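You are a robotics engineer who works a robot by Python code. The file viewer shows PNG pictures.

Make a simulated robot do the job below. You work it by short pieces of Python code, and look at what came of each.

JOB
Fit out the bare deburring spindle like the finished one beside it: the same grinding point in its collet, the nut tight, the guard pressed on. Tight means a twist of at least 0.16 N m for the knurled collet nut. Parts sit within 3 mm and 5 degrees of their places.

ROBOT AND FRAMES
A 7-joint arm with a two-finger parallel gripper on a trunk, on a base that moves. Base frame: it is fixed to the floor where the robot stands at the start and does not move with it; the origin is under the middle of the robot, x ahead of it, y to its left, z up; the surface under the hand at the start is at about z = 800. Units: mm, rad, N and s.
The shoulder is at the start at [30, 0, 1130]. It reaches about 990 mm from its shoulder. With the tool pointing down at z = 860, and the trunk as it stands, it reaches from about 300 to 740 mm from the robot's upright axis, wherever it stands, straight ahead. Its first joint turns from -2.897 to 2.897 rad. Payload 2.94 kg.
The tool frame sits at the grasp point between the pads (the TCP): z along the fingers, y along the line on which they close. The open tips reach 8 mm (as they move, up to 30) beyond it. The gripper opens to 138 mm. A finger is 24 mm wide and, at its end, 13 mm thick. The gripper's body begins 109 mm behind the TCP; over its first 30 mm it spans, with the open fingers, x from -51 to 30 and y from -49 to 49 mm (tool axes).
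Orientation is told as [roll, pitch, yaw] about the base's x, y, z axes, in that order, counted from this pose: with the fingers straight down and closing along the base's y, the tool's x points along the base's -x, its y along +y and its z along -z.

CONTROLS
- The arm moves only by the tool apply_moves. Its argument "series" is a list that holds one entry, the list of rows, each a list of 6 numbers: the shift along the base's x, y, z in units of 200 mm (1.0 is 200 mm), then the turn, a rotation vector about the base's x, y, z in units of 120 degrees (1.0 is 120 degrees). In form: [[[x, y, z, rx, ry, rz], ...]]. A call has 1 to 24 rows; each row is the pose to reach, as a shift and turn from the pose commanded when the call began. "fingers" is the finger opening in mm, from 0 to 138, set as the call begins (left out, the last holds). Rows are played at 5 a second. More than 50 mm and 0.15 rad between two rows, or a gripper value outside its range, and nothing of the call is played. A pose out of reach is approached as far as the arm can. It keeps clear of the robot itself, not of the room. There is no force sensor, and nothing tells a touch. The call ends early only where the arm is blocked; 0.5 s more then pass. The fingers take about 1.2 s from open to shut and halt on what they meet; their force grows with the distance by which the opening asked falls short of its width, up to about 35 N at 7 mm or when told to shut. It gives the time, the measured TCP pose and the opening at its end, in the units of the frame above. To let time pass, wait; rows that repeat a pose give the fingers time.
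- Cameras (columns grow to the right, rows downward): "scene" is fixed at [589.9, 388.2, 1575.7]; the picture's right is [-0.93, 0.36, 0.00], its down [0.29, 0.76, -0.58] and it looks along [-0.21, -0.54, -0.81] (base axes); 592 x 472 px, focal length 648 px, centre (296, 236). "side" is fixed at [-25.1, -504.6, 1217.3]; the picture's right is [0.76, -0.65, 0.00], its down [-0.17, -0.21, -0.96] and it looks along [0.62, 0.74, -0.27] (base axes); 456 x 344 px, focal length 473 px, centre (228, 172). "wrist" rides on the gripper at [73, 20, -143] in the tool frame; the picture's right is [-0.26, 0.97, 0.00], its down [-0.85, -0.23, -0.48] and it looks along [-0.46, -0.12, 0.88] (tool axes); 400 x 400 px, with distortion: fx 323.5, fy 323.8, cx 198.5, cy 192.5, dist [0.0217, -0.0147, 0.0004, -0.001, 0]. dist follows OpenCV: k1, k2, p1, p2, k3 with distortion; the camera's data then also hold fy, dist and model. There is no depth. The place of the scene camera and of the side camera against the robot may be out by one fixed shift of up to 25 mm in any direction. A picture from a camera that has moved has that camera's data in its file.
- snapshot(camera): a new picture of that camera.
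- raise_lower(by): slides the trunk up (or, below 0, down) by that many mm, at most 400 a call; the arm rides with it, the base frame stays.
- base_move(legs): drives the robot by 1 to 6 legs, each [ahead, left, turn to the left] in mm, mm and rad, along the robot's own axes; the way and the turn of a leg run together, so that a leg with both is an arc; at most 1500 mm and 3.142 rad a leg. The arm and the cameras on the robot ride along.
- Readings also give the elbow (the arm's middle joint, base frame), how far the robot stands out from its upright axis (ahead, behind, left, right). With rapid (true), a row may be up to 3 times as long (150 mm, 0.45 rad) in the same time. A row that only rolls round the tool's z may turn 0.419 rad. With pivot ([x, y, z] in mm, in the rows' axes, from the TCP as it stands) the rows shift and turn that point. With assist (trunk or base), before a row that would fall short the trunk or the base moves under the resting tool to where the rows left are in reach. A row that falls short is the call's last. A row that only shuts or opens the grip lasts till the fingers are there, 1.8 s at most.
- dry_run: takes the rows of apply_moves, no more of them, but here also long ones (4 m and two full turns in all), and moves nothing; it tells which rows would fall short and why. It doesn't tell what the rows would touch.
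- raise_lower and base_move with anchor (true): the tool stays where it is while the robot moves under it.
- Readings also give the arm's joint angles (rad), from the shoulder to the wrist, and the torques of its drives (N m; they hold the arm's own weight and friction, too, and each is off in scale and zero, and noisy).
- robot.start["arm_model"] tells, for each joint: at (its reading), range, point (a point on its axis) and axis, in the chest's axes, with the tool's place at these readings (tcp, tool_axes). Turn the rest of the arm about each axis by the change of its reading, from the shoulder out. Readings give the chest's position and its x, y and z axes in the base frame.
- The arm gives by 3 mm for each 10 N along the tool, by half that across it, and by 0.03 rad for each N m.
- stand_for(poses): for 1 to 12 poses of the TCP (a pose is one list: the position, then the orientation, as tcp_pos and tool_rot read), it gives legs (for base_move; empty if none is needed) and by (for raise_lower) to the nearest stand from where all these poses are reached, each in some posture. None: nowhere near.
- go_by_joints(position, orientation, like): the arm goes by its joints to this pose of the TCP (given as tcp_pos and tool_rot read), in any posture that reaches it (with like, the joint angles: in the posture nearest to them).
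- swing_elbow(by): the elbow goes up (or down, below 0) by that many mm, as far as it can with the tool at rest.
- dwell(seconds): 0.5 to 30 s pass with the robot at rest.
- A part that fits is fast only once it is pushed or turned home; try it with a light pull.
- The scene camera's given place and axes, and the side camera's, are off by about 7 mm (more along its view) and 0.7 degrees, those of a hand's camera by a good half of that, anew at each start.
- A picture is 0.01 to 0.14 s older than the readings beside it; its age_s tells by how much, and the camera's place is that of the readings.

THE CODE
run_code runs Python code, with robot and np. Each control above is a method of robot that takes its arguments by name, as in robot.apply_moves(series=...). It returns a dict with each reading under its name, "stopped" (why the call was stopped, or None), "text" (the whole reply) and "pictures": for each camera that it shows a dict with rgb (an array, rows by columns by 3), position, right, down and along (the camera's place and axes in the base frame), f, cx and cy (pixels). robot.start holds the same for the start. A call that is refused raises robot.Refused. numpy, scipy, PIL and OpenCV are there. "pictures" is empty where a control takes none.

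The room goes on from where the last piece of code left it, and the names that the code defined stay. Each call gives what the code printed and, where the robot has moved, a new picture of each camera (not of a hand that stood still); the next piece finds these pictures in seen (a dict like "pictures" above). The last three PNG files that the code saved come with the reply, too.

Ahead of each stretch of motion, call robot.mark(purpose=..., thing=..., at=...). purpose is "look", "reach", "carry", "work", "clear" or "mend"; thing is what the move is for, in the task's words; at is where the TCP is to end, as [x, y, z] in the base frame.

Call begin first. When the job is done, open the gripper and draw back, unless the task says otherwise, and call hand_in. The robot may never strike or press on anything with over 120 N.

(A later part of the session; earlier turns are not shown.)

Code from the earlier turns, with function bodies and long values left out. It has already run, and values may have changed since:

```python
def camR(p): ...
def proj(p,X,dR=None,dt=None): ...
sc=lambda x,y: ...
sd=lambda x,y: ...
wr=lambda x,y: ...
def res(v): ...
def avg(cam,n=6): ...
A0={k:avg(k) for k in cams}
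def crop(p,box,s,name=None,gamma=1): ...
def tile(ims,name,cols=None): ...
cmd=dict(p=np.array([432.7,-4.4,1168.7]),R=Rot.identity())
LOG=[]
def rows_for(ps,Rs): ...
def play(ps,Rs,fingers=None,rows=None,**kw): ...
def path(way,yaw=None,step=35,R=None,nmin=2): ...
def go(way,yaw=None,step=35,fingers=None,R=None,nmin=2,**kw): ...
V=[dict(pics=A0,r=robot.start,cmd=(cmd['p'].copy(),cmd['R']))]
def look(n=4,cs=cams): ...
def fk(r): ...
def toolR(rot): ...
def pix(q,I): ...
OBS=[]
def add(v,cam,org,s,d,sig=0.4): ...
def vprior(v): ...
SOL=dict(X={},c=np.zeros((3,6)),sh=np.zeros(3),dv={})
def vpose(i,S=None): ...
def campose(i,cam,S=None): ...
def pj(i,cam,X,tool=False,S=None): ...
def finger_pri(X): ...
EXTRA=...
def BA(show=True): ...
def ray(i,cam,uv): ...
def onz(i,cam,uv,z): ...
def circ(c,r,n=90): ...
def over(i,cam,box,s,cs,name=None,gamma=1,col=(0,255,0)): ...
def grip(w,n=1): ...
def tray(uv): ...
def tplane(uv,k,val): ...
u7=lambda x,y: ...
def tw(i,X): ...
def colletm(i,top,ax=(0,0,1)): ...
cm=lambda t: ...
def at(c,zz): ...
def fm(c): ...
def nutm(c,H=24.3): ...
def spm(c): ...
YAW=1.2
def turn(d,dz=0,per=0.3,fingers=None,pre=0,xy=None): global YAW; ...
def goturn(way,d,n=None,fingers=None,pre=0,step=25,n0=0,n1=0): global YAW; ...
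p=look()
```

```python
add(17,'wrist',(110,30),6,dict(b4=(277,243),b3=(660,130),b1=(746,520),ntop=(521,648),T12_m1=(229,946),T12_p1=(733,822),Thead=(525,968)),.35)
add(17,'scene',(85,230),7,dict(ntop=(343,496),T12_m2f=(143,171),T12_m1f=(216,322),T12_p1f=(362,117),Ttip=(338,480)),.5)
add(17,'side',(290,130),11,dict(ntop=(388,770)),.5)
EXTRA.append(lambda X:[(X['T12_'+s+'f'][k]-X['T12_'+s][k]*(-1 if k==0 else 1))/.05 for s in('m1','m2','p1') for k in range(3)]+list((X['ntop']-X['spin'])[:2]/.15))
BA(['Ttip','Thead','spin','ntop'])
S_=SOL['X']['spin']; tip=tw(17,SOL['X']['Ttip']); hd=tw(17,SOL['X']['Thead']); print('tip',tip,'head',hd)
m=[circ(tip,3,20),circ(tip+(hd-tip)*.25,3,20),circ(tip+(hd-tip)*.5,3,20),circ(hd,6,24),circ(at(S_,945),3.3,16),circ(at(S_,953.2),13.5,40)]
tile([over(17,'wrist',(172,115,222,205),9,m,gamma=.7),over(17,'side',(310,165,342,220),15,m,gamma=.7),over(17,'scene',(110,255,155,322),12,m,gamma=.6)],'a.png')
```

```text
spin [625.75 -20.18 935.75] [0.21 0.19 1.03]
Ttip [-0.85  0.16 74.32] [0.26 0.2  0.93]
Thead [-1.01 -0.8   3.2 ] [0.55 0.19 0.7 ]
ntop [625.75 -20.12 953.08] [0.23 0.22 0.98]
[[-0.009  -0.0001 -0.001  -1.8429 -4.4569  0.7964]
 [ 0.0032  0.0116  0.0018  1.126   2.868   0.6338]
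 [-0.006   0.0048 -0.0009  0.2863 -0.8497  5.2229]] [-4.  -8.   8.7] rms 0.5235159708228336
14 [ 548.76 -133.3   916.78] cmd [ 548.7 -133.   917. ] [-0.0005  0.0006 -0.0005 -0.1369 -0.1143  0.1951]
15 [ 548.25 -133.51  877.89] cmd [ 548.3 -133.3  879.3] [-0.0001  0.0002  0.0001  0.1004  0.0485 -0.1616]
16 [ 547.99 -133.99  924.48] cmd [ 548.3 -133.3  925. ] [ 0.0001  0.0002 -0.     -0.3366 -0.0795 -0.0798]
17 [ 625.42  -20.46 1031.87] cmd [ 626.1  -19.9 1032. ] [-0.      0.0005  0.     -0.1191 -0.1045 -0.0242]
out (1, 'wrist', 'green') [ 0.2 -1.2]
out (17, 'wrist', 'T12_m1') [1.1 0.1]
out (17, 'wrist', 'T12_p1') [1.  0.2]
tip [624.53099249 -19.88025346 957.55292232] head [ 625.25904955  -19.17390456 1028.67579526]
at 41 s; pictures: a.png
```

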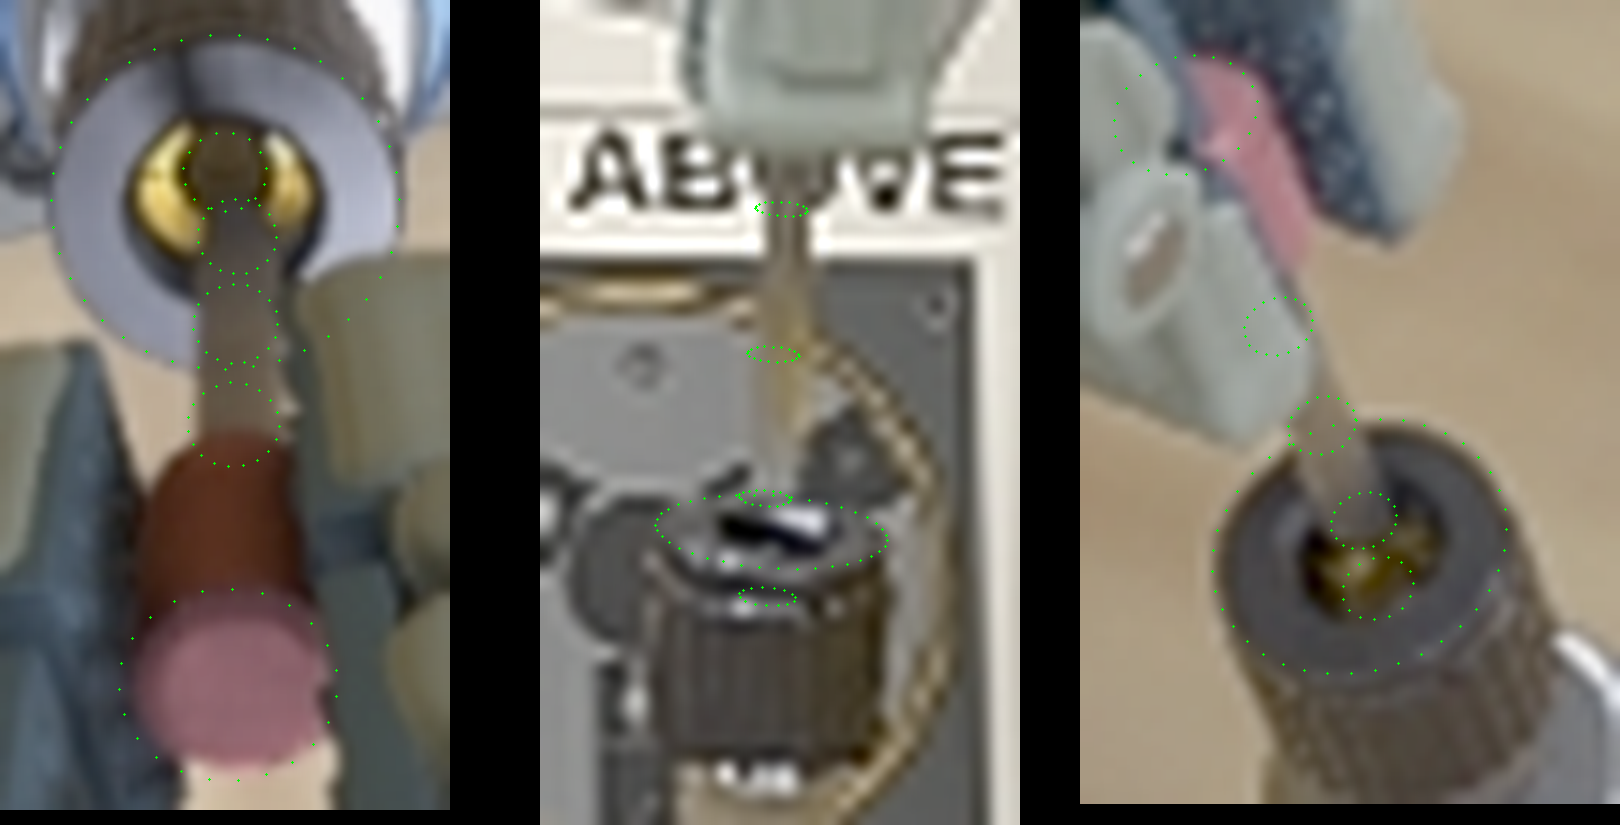

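```python
robot.mark(purpose='carry',thing='grinding point',at=[626.9,-19.9,984.5])
t0=LOG[-1]['joint torques'][1]
r=go([[626.9,-19.9,1026],[626.9,-19.9,1014.5]],step=6)
if r['joint torques'][1]-t0<1.5:
    r=go([[626.7,-20.1,988]],step=8)
p=look()
crop(p['wrist'],(110,30,300,220),6,'a.png',gamma=.6);crop(p['side'],(290,130,395,240),10,'b.png');crop(p['scene'],(85,230,195,400),7,'c.png')
```

```text
t 42.3 cmd [ 626.9  -19.9 1014.5] [0.    0.    2.356] tcp [625.9, -21.3, 1012.8] [0.001, -0.002, 2.354] open 12.0 stop None
  q [0.115, 0.707, 0.136, 1.246, -0.094, 1.197, -2.33] tau [-0.24, -29.82, 1.34, -7.49, 0.04, -0.08, 0.06]
t 43.7 cmd [626.7 -20.1 988. ] [0.    0.    2.356] tcp [626.0, -21.0, 985.8] [0.001, -0.002, 2.354] open 12.0 stop None
  q [0.099, 0.731, 0.105, 1.274, -0.075, 1.141, -2.342] tau [-0.39, -30.33, 1.14, -7.3, 0.01, -0.15, 0.06]
view 18 [ 665.4  -87.  1129.9]
at 44 s; pictures: scene, wrist, side, a.png, b.png, c.png
```

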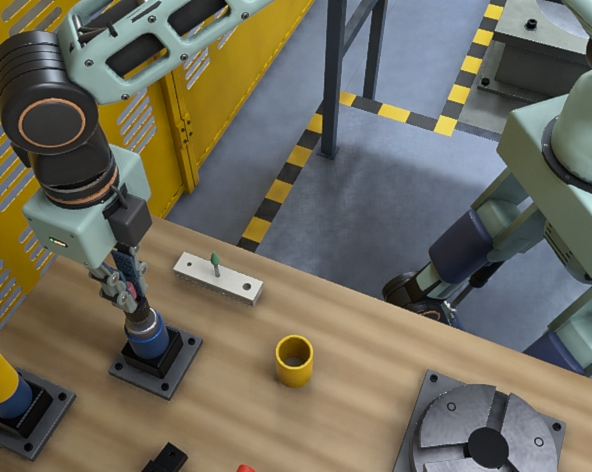

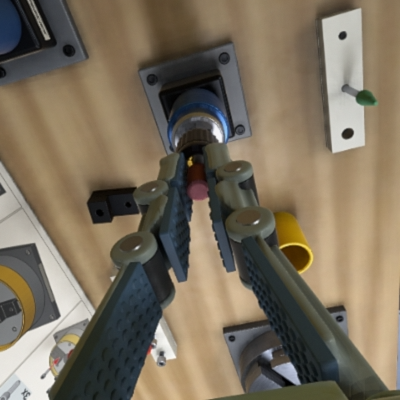

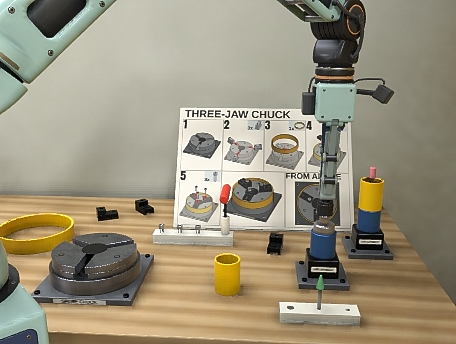

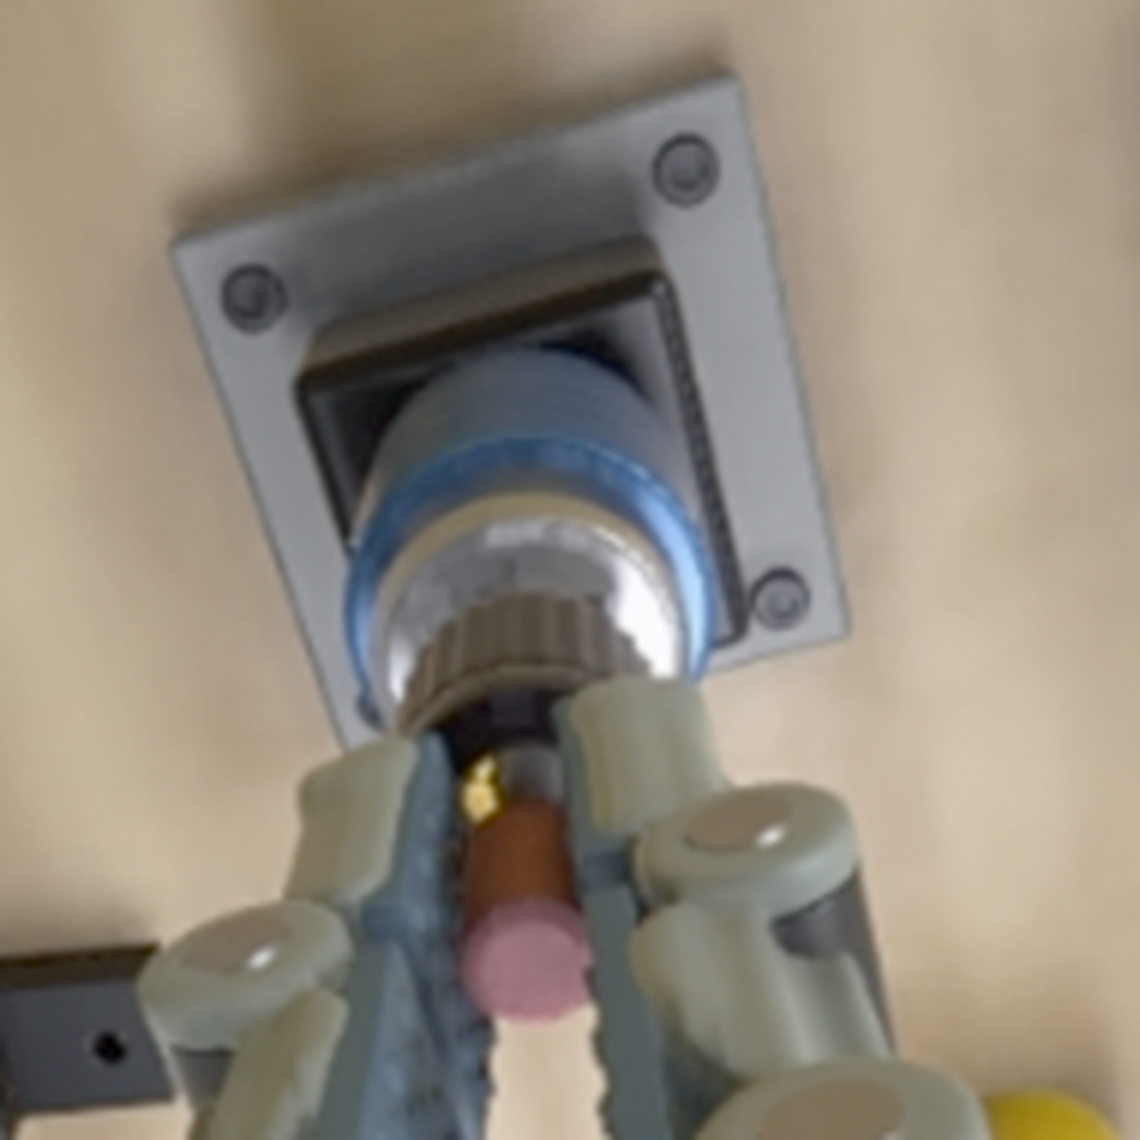

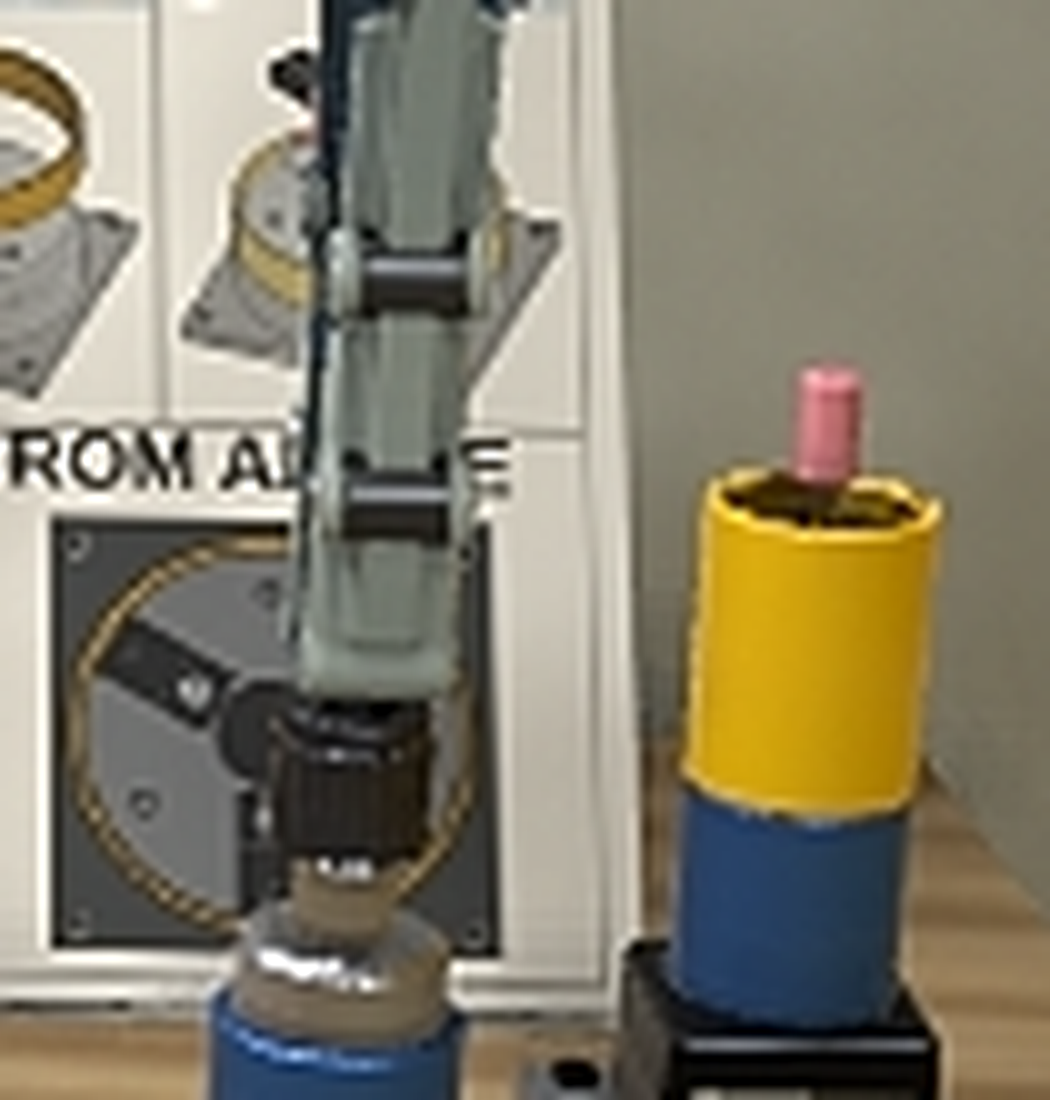

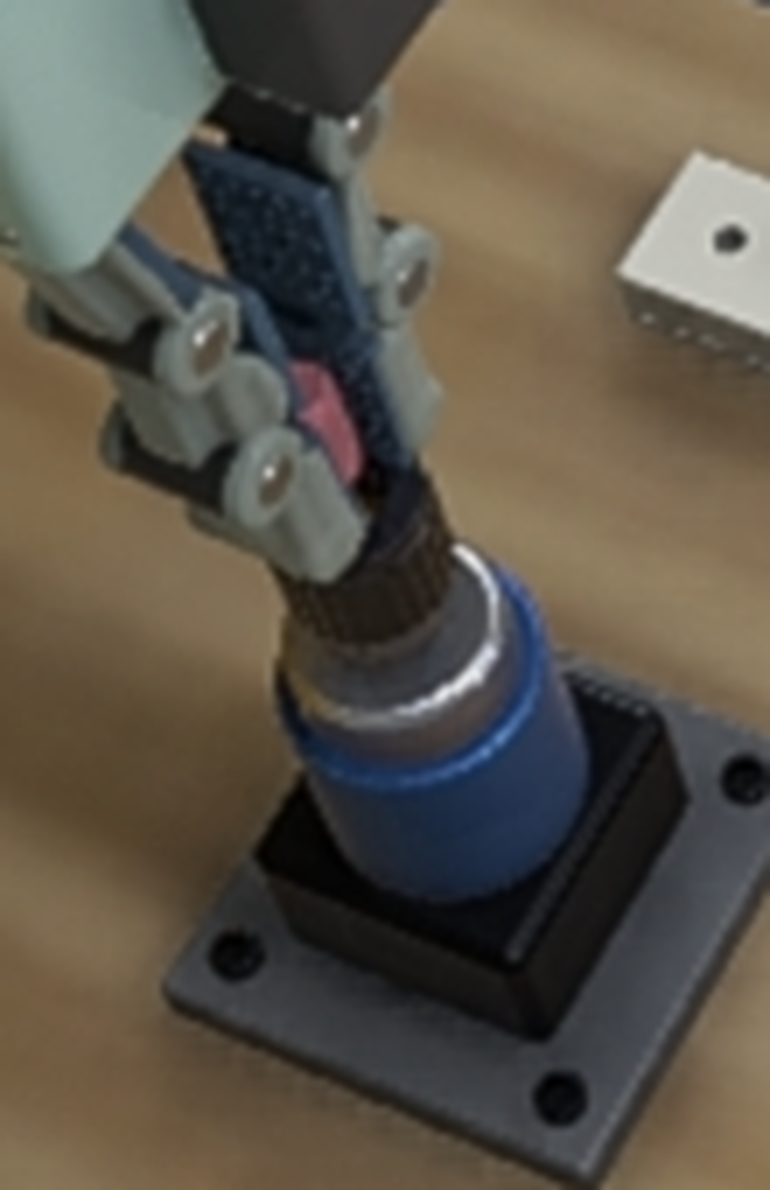

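```python
r=go([[626.6,-20.1,983]],step=4)
print(fk(LOG[-2])[0],fk(r)[0])
p=look(); V[-1]['contact']=True
tile([crop(V[-2]['pics']['wrist'],(165,110,235,215),8,gamma=.7),crop(p['wrist'],(165,110,235,215),8,gamma=.7)],'a.png')
```

```text
t 44.2 cmd [626.6 -20.1 983. ] [0.    0.    2.356] tcp [627.4, -20.6, 984.4] [-0.001, -0.002, 2.354] open 12.0 stop None
  q [0.099, 0.735, 0.105, 1.279, -0.077, 1.131, -2.34] tau [-0.21, -26.36, 1.12, -6.4, -0.06, -0.33, 0.09]
[627.1212898  -21.22712275 989.00615851] [627.33681022 -21.47601128 984.96587104]
view 19 [ 665.9  -87.  1127.7]
at 44 s; pictures: scene, wrist, side, a.png
```

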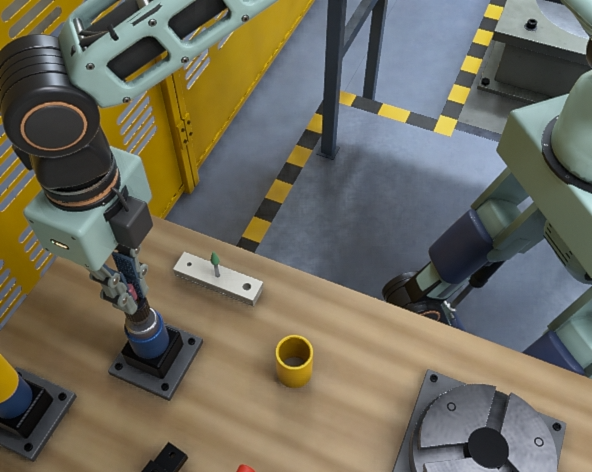

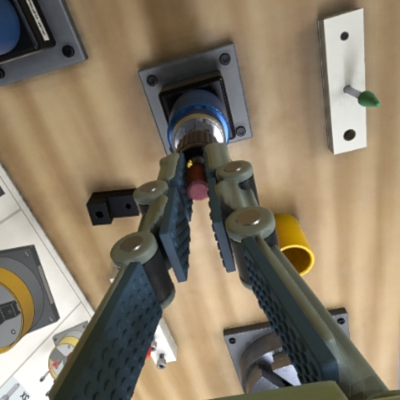

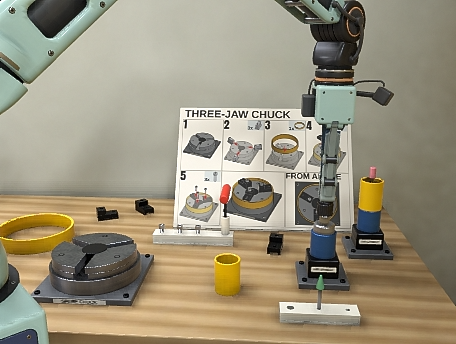

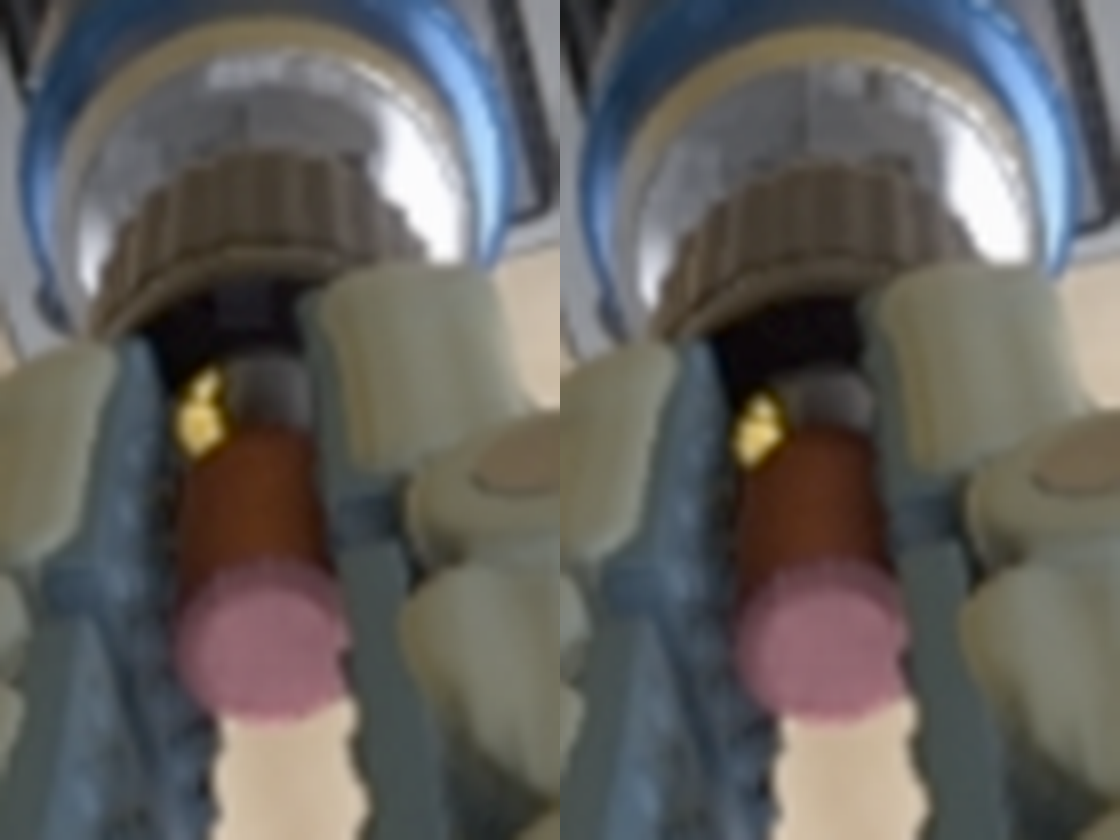

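```python
robot.mark(purpose='reach',thing='collet nut',at=[626.2,-19.65,961])
r=goturn([[626.3,-19.7,975],[626.2,-19.65,961]],0.7,n=6,fingers=40,pre=2)
r=grip(25.8)
p=look()
crop(p['wrist'],(110,40,300,250),5,'a.png',gamma=.6);crop(p['side'],(290,130,395,240),10,'b.png')
```

```text
t 46.7 cmd [626.2 -19.6 961. ] [0.    0.    3.056] tcp [626.7, -20.3, 960.1] [0.002, -0.001, 3.057] open 39.7 stop None
  q [0.194, 0.773, 0.265, 1.304, -0.209, 1.094, -2.962] tau [0.07, -28.82, 2.25, -7.42, -0.07, -0.03, 0.05]
  fk [626.27 -21.03 961.58] ["joints allow a turn about the tool's z of: [6.283, -0.349]"]
t 47.3 cmd [626.2 -19.6 961. ] [0.    0.    3.056] tcp [626.4, -20.5, 958.8] [0.002, -0.001, 3.06] open 28.9 stop None
  q [0.194, 0.775, 0.267, 1.304, -0.208, 1.094, -2.964] tau [1.01, -29.75, 1.41, -7.05, -0.46, 0.02, 0.02]
view 20 [ 699.1  -45.8 1103.2]
at 47 s; pictures: scene, wrist, side, a.png, b.png
```

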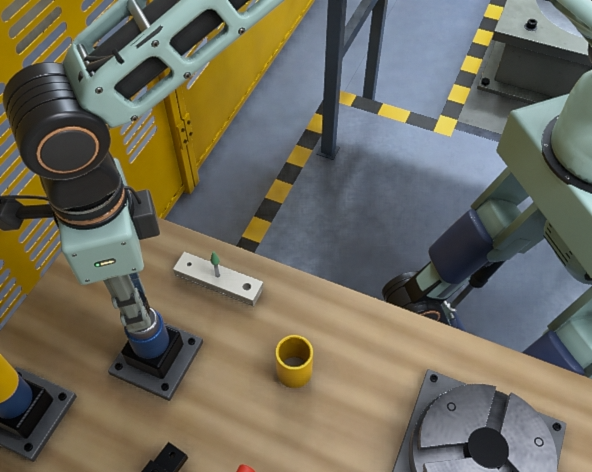

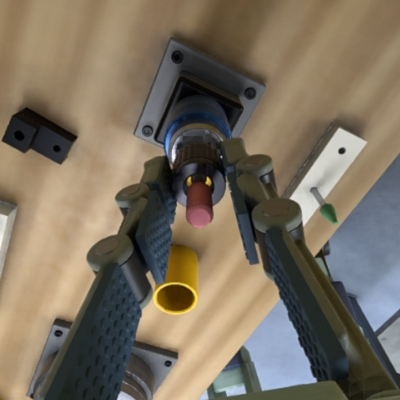

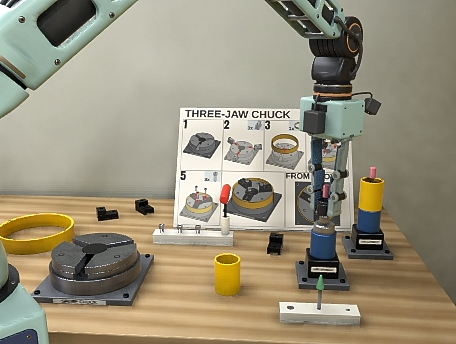

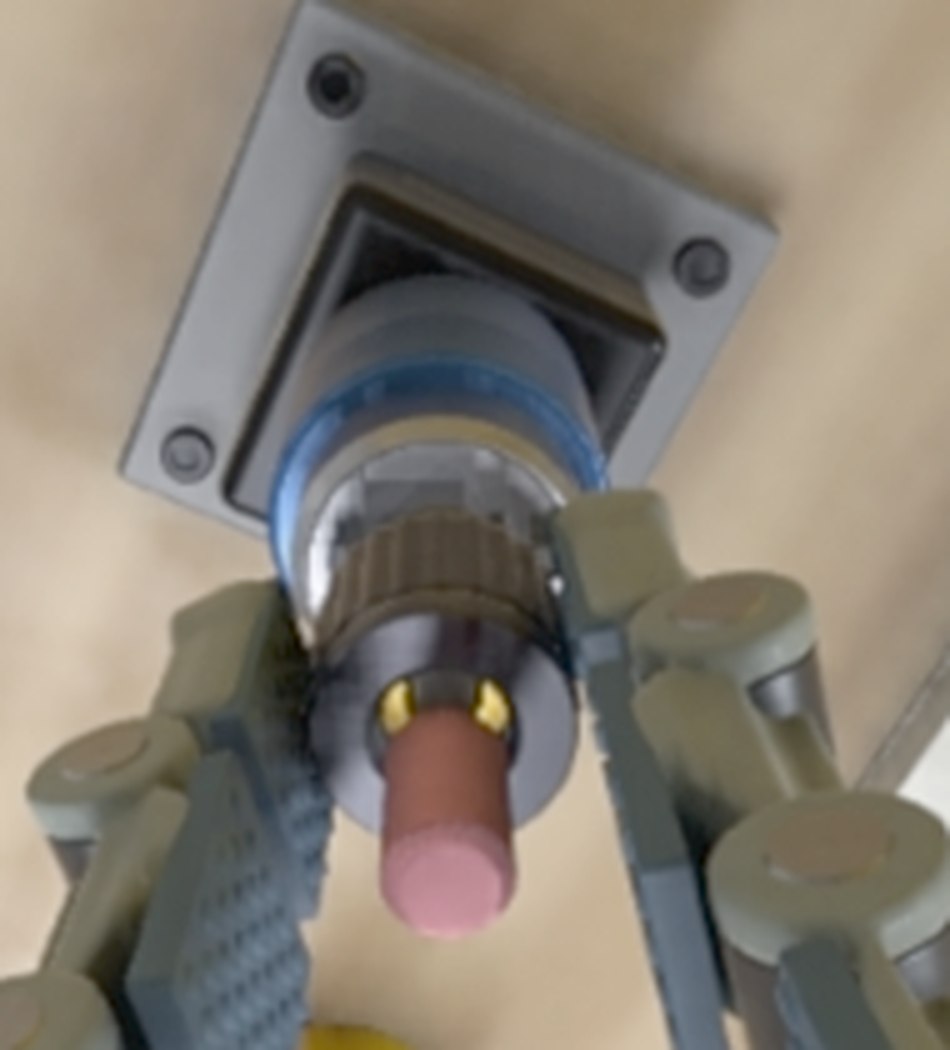

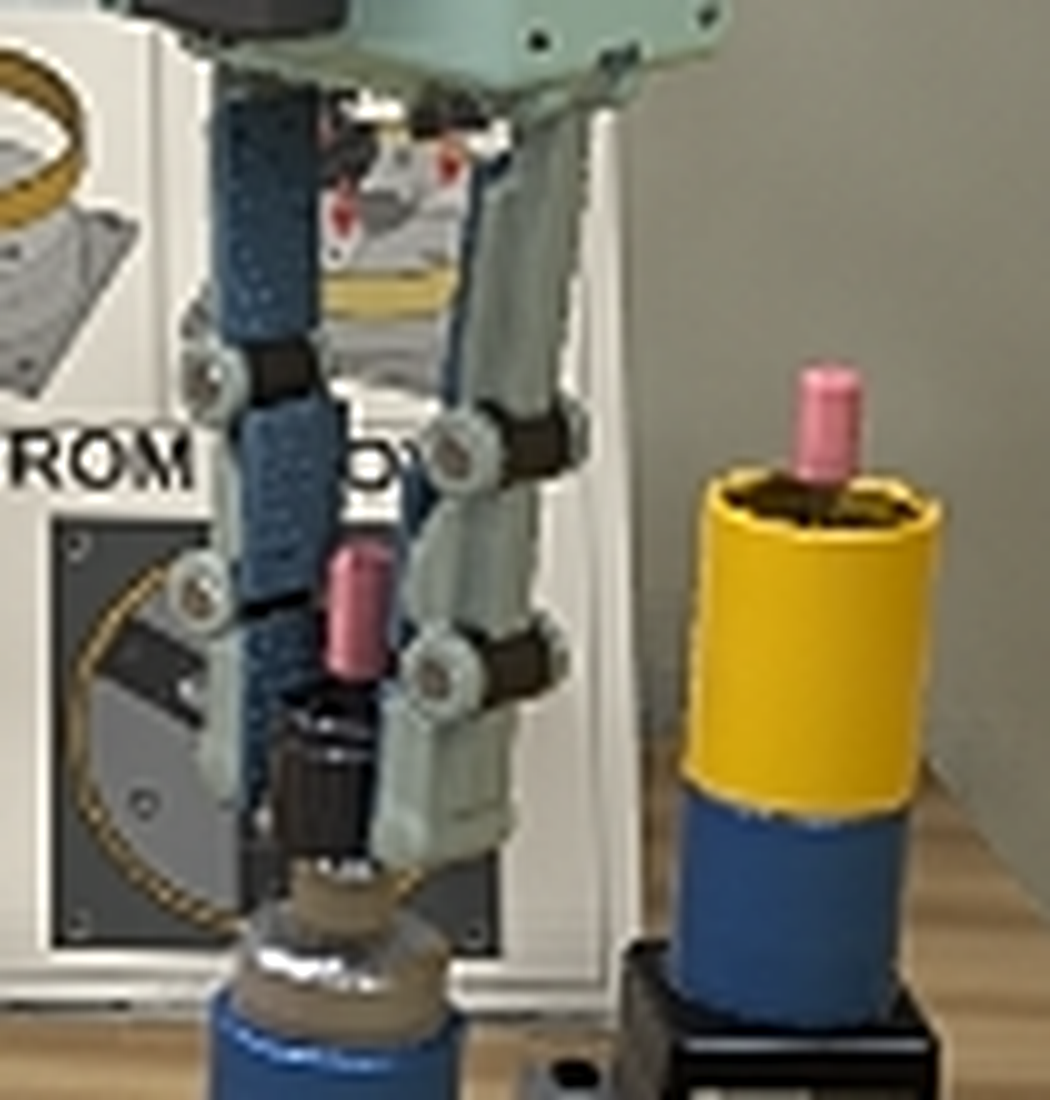

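```python
robot.mark(purpose='work',thing='collet nut',at=[626.2,-19.65,959.3])
r=turn(-3.14,-0.9,per=.33)
p=look(cs=['wrist']); V[-1]['contact']=True
if abs(r['joint torques'][6]-0.06)<0.14:
    r=turn(-3.14,-0.75,per=.33)
    p=look(); V[-1]['contact']=True
tile([crop(v['pics']['wrist'],(165,110,235,235),8,gamma=.6) for v in V[20:]],'a.png');crop(V[-1]['pics'].get('side',A0['side']),(290,130,395,240),10,'b.png')
```

```text
t 50.0 cmd [626.2 -19.6 960.1] [ 0.     0.    -0.084] tcp [624.9, -20.5, 959.6] [0.001, 0.0, -0.087] open 28.9 stop None
  q [-0.204, 0.791, -0.398, 1.314, 0.316, 1.1, -0.143] tau [0.08, -30.49, -2.65, -8.04, 0.05, -1.25, 0.1]
  fk [625.05 -20.79 958.99] ["joints allow a turn about the tool's z of: [3.491, -3.491]"]
view 21 [ 556.     5.7 1103.3]
t 52.3 cmd [626.2 -19.6 959.4] [0.    0.    3.059] tcp [625.8, -20.6, 958.9] [-0.005, 0.0, 3.057] open 28.9 stop None
  q [-0.504, 0.991, -1.004, 1.307, 0.833, 1.276, 2.712] tau [0.27, -26.43, -5.32, -5.01, -0.3, -0.27, 0.05]
  fk [626.93 -20.56 960.93] ["joints allow a turn about the tool's z of: [0.349, -6.283]"]
view 22 [ 696.4  -46.6 1102.5]
at 52 s; pictures: scene, wrist, side, a.png, b.png
```

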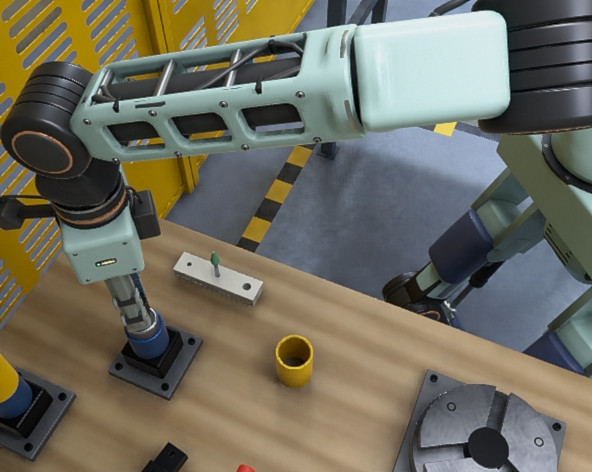

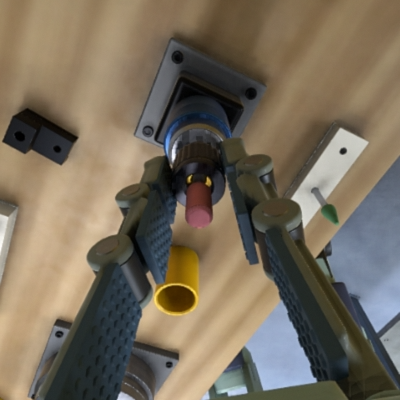

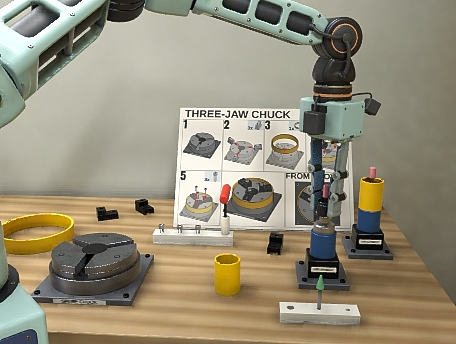

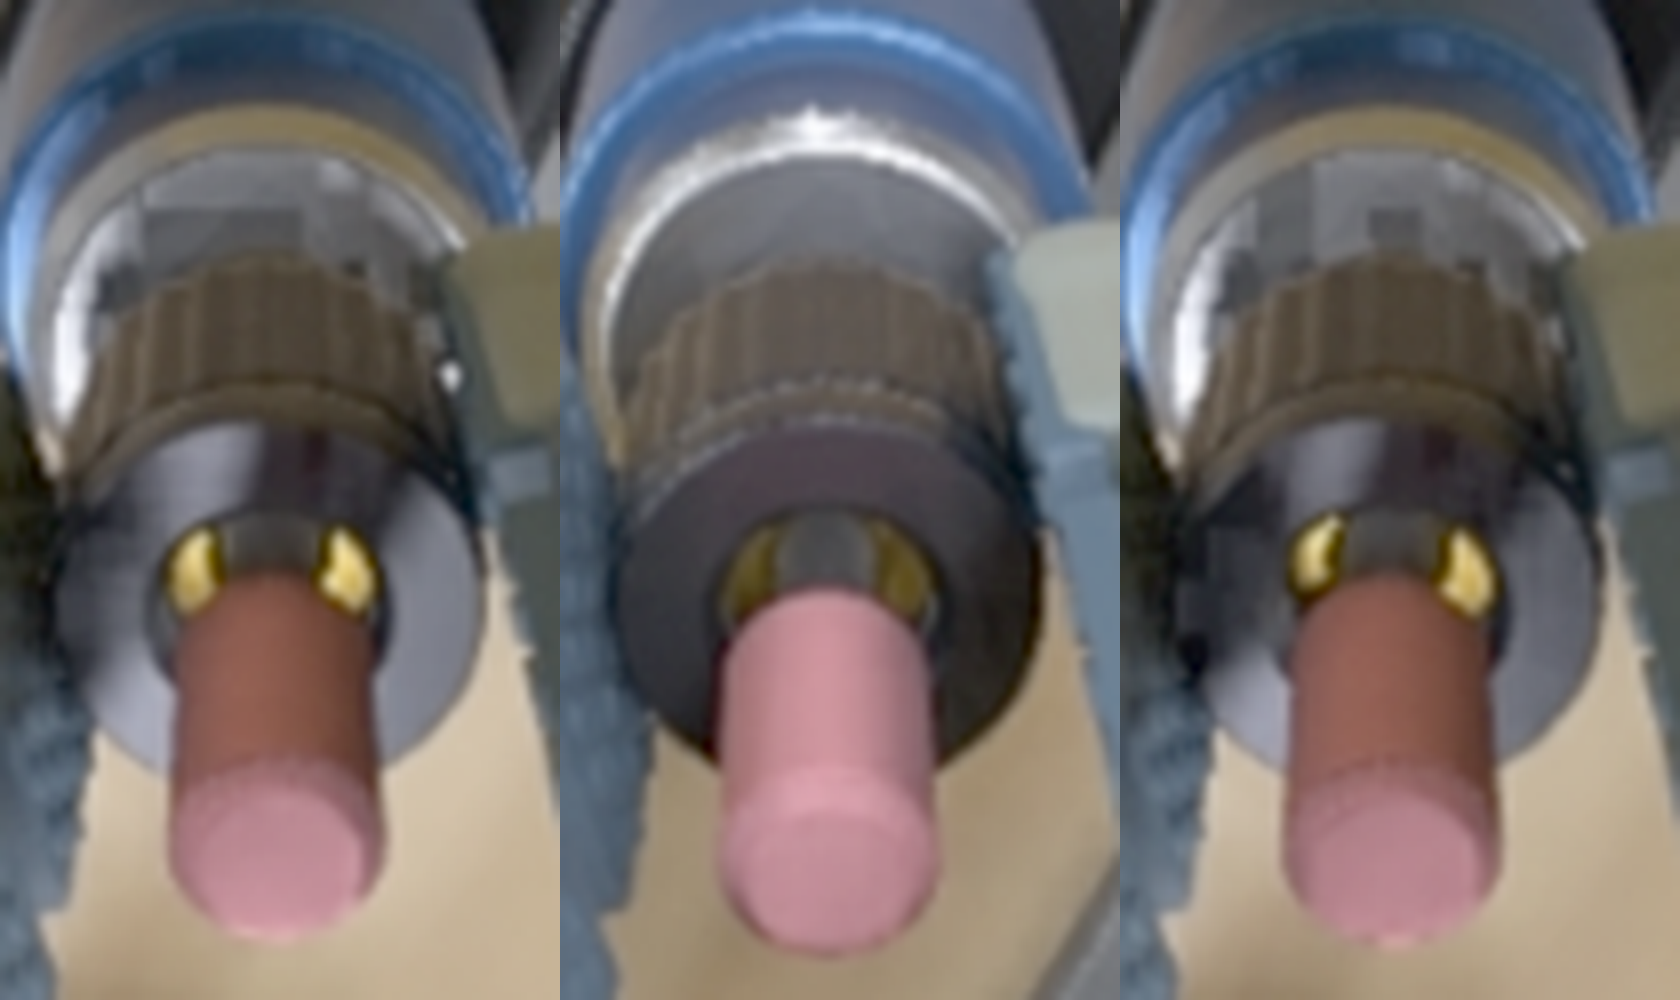

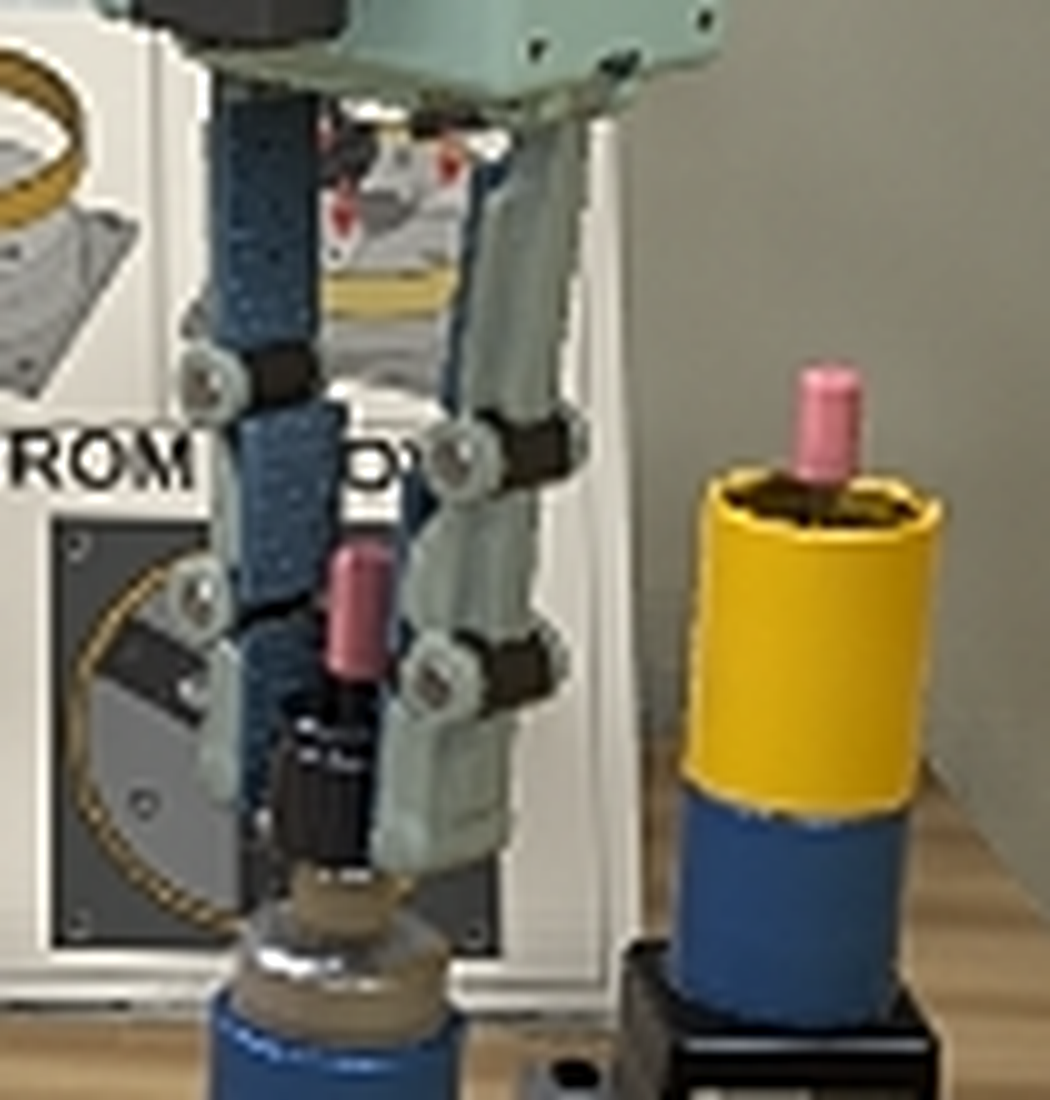

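```python
ZN=960.2
def stroke(w=25.8):
    robot.mark(purpose='reach',thing='collet nut',at=[626.1,-19.65,float(cmd['p'][2])])
    turn(3.056-YAW,0.3,per=.4,fingers=37,pre=1,xy=(626.1,-19.65))
    robot.mark(purpose='work',thing='collet nut',at=[626.1,-19.65,float(cmd['p'][2])-1])
    grip(w)
    look(cs=['wrist','side']); V[-1]['contact']=True
    for k in range(2):
        r=turn(-3.14,-0.6,per=.33)
        look(cs=['wrist','side']); V[-1]['contact']=True
        if abs(r['joint torques'][6]-0.06)>0.14: break
n=len(V); stroke()
tile([crop(v['pics']['wrist'],(165,110,235,235),7,gamma=.6) for v in V[n:]],'a.png');tile([crop(v['pics']['side'],(305,160,350,235),10,gamma=.7) for v in [V[20]]+V[n:]],'b.png')
```

```text
t 56.4 cmd [626.1 -19.6 959.6] [0.    0.    3.056] tcp [625.5, -20.4, 959.1] [0.004, 0.0, 3.059] open 37.5 stop None
  q [0.209, 0.777, 0.295, 1.309, -0.236, 1.089, -2.944] tau [-0.39, -29.41, 1.96, -7.19, 0.16, -0.09, 0.1]
  fk [626.47 -19.58 959.74] ["joints allow a turn about the tool's z of: [6.283, -0.349]"]
t 57.2 cmd [626.1 -19.6 959.6] [0.    0.    3.056] tcp [625.5, -20.4, 959.0] [0.004, 0.0, 3.059] open 28.7 stop None
  q [0.209, 0.777, 0.293, 1.309, -0.236, 1.089, -2.944] tau [-0.48, -29.23, 2.14, -7.19, -0.06, 0.02, 0.02]
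view 23 [ 698.1  -46.2 1102.7]
t 59.7 cmd [626.1 -19.6 959. ] [ 0.     0.    -0.084] tcp [625.2, -20.2, 957.7] [0.002, -0.002, -0.086] open 28.7 stop None
  q [-0.204, 0.792, -0.396, 1.311, 0.314, 1.101, -0.143] tau [-0.49, -28.66, -1.87, -6.95, 0.23, -0.04, 0.08]
  fk [625.69 -19.99 959.14] ["joints allow a turn about the tool's z of: [3.491, -3.491]"]
view 24 [ 555.9    5.4 1101.2]
t 62.0 cmd [626.1 -19.6 958.4] [0.    0.    3.059] tcp [625.5, -20.3, 957.3] [-0.004, -0.003, 3.061] open 28.7 stop None
  q [-0.506, 0.998, -1.011, 1.309, 0.843, 1.279, 2.704] tau [-0.83, -27.83, -5.71, -5.32, 0.0, -0.13, 0.02]
  fk [626.22 -20.77 958.68] ["joints allow a turn about the tool's z of: [0.349, -6.283]"]
view 25 [ 698.1  -47.8 1100.5]
at 62 s; pictures: scene, wrist, side, a.png, b.png
```

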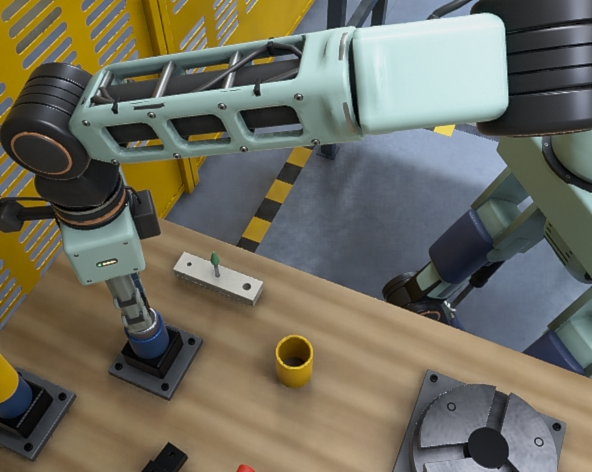

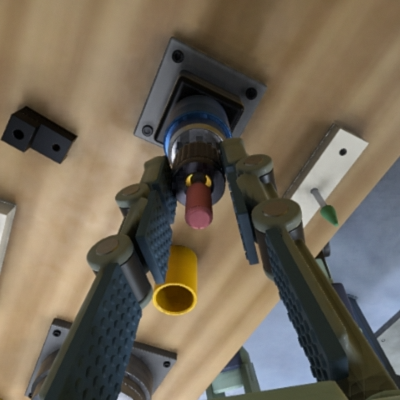

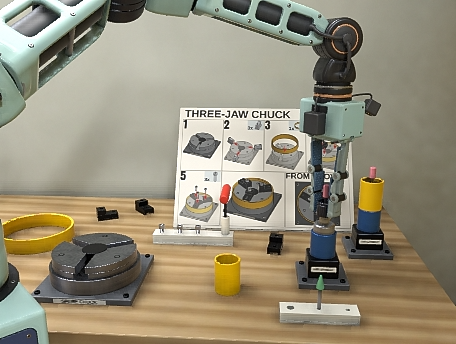

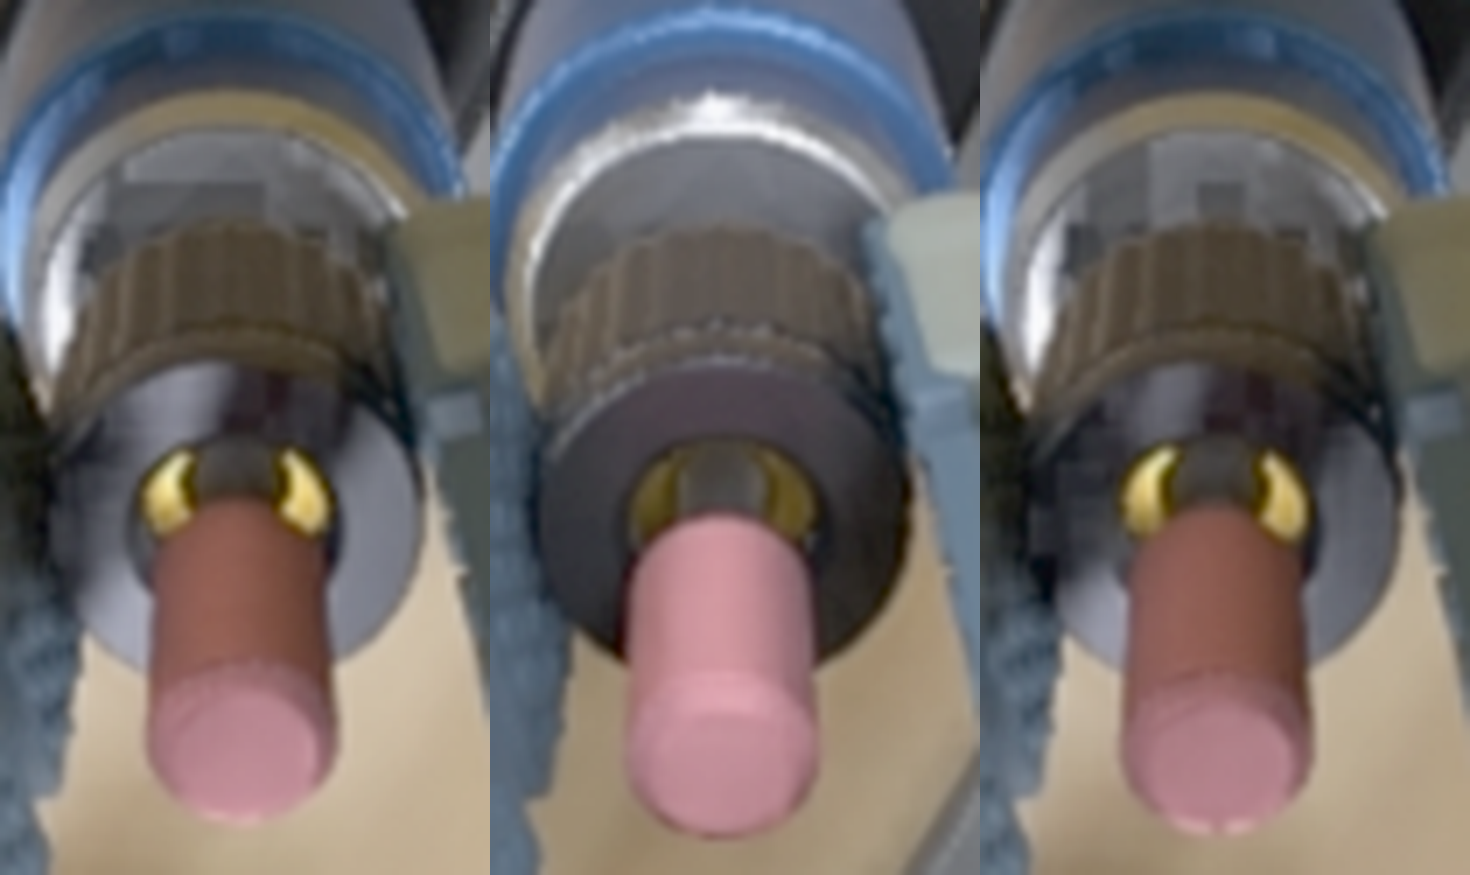

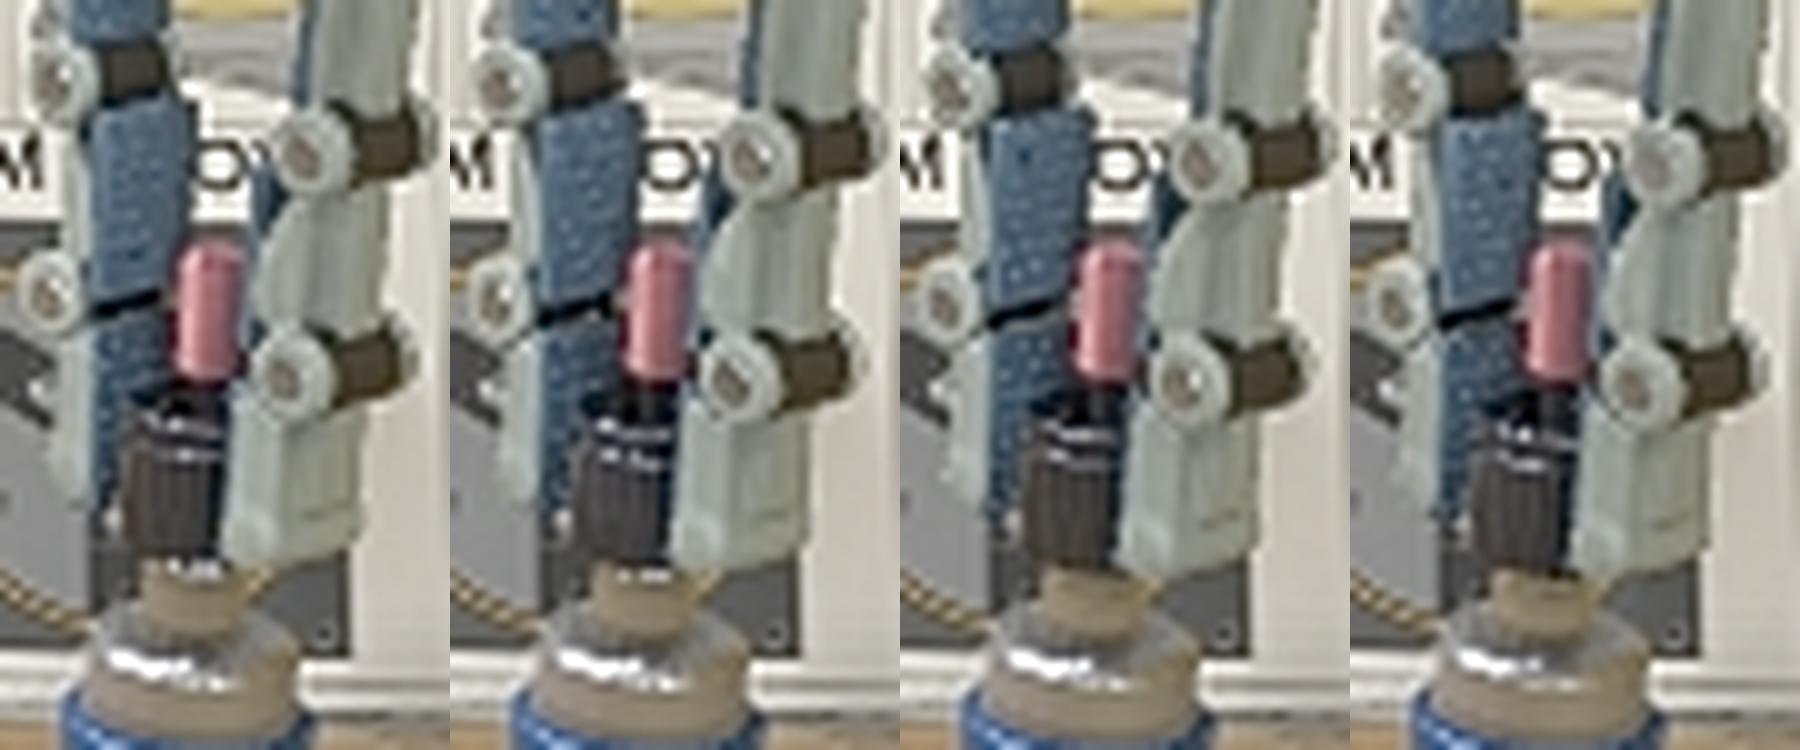

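```python
n=len(V); stroke()
tile([crop(v['pics']['wrist'],(165,110,235,235),7,gamma=.6) for v in V[n:]],'a.png');tile([crop(v['pics']['side'],(305,160,350,235),10,gamma=.7) for v in [V[20]]+V[n:]],'b.png')
```

```text
t 66.2 cmd [626.1 -19.6 958.7] [0.    0.    3.056] tcp [625.6, -19.7, 957.5] [0.001, 0.002, 3.057] open 37.4 stop None
  q [0.206, 0.773, 0.286, 1.312, -0.227, 1.086, -2.948] tau [-0.14, -29.52, 1.91, -7.05, -0.06, -0.06, 0.01]
  fk [626.22 -20.38 960.48] ["joints allow a turn about the tool's z of: [6.283, -0.349]"]
t 66.9 cmd [626.1 -19.6 958.7] [0.    0.    3.056] tcp [625.5, -20.2, 957.5] [0.002, 0.001, 3.06] open 28.9 stop None
  q [0.206, 0.773, 0.286, 1.312, -0.227, 1.086, -2.951] tau [-0.22, -29.86, 2.52, -6.87, 0.2, -0.18, 0.0]
view 26 [ 697.2  -45.5 1100.9]
t 69.4 cmd [626.1 -19.6 958.1] [ 0.     0.    -0.084] tcp [623.5, -21.0, 957.5] [-0.001, -0.003, -0.088] open 28.9 stop None
  q [-0.201, 0.789, -0.387, 1.316, 0.307, 1.093, -0.136] tau [-0.84, -26.91, -1.72, -6.29, 0.14, -0.06, 0.12]
  fk [625.77 -19.24 958.43] ["joints allow a turn about the tool's z of: [3.491, -3.491]"]
view 27 [ 555.3    5.3 1100.5]
t 71.8 cmd [626.1 -19.6 957.5] [0.    0.    3.059] tcp [623.9, -21.1, 957.0] [-0.002, 0.004, 3.057] open 28.9 stop None
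  q [-0.515, 0.998, -1.019, 1.318, 0.848, 1.271, 2.702] tau [-0.39, -26.26, -4.84, -4.66, 0.29, 0.24, 0.06]
  fk [626.3  -20.49 958.67] ["joints allow a turn about the tool's z of: [0.349, -6.283]"]
view 28 [ 696.5  -45.9 1100.1]
at 72 s; pictures: scene, wrist, side, a.png, b.png
```

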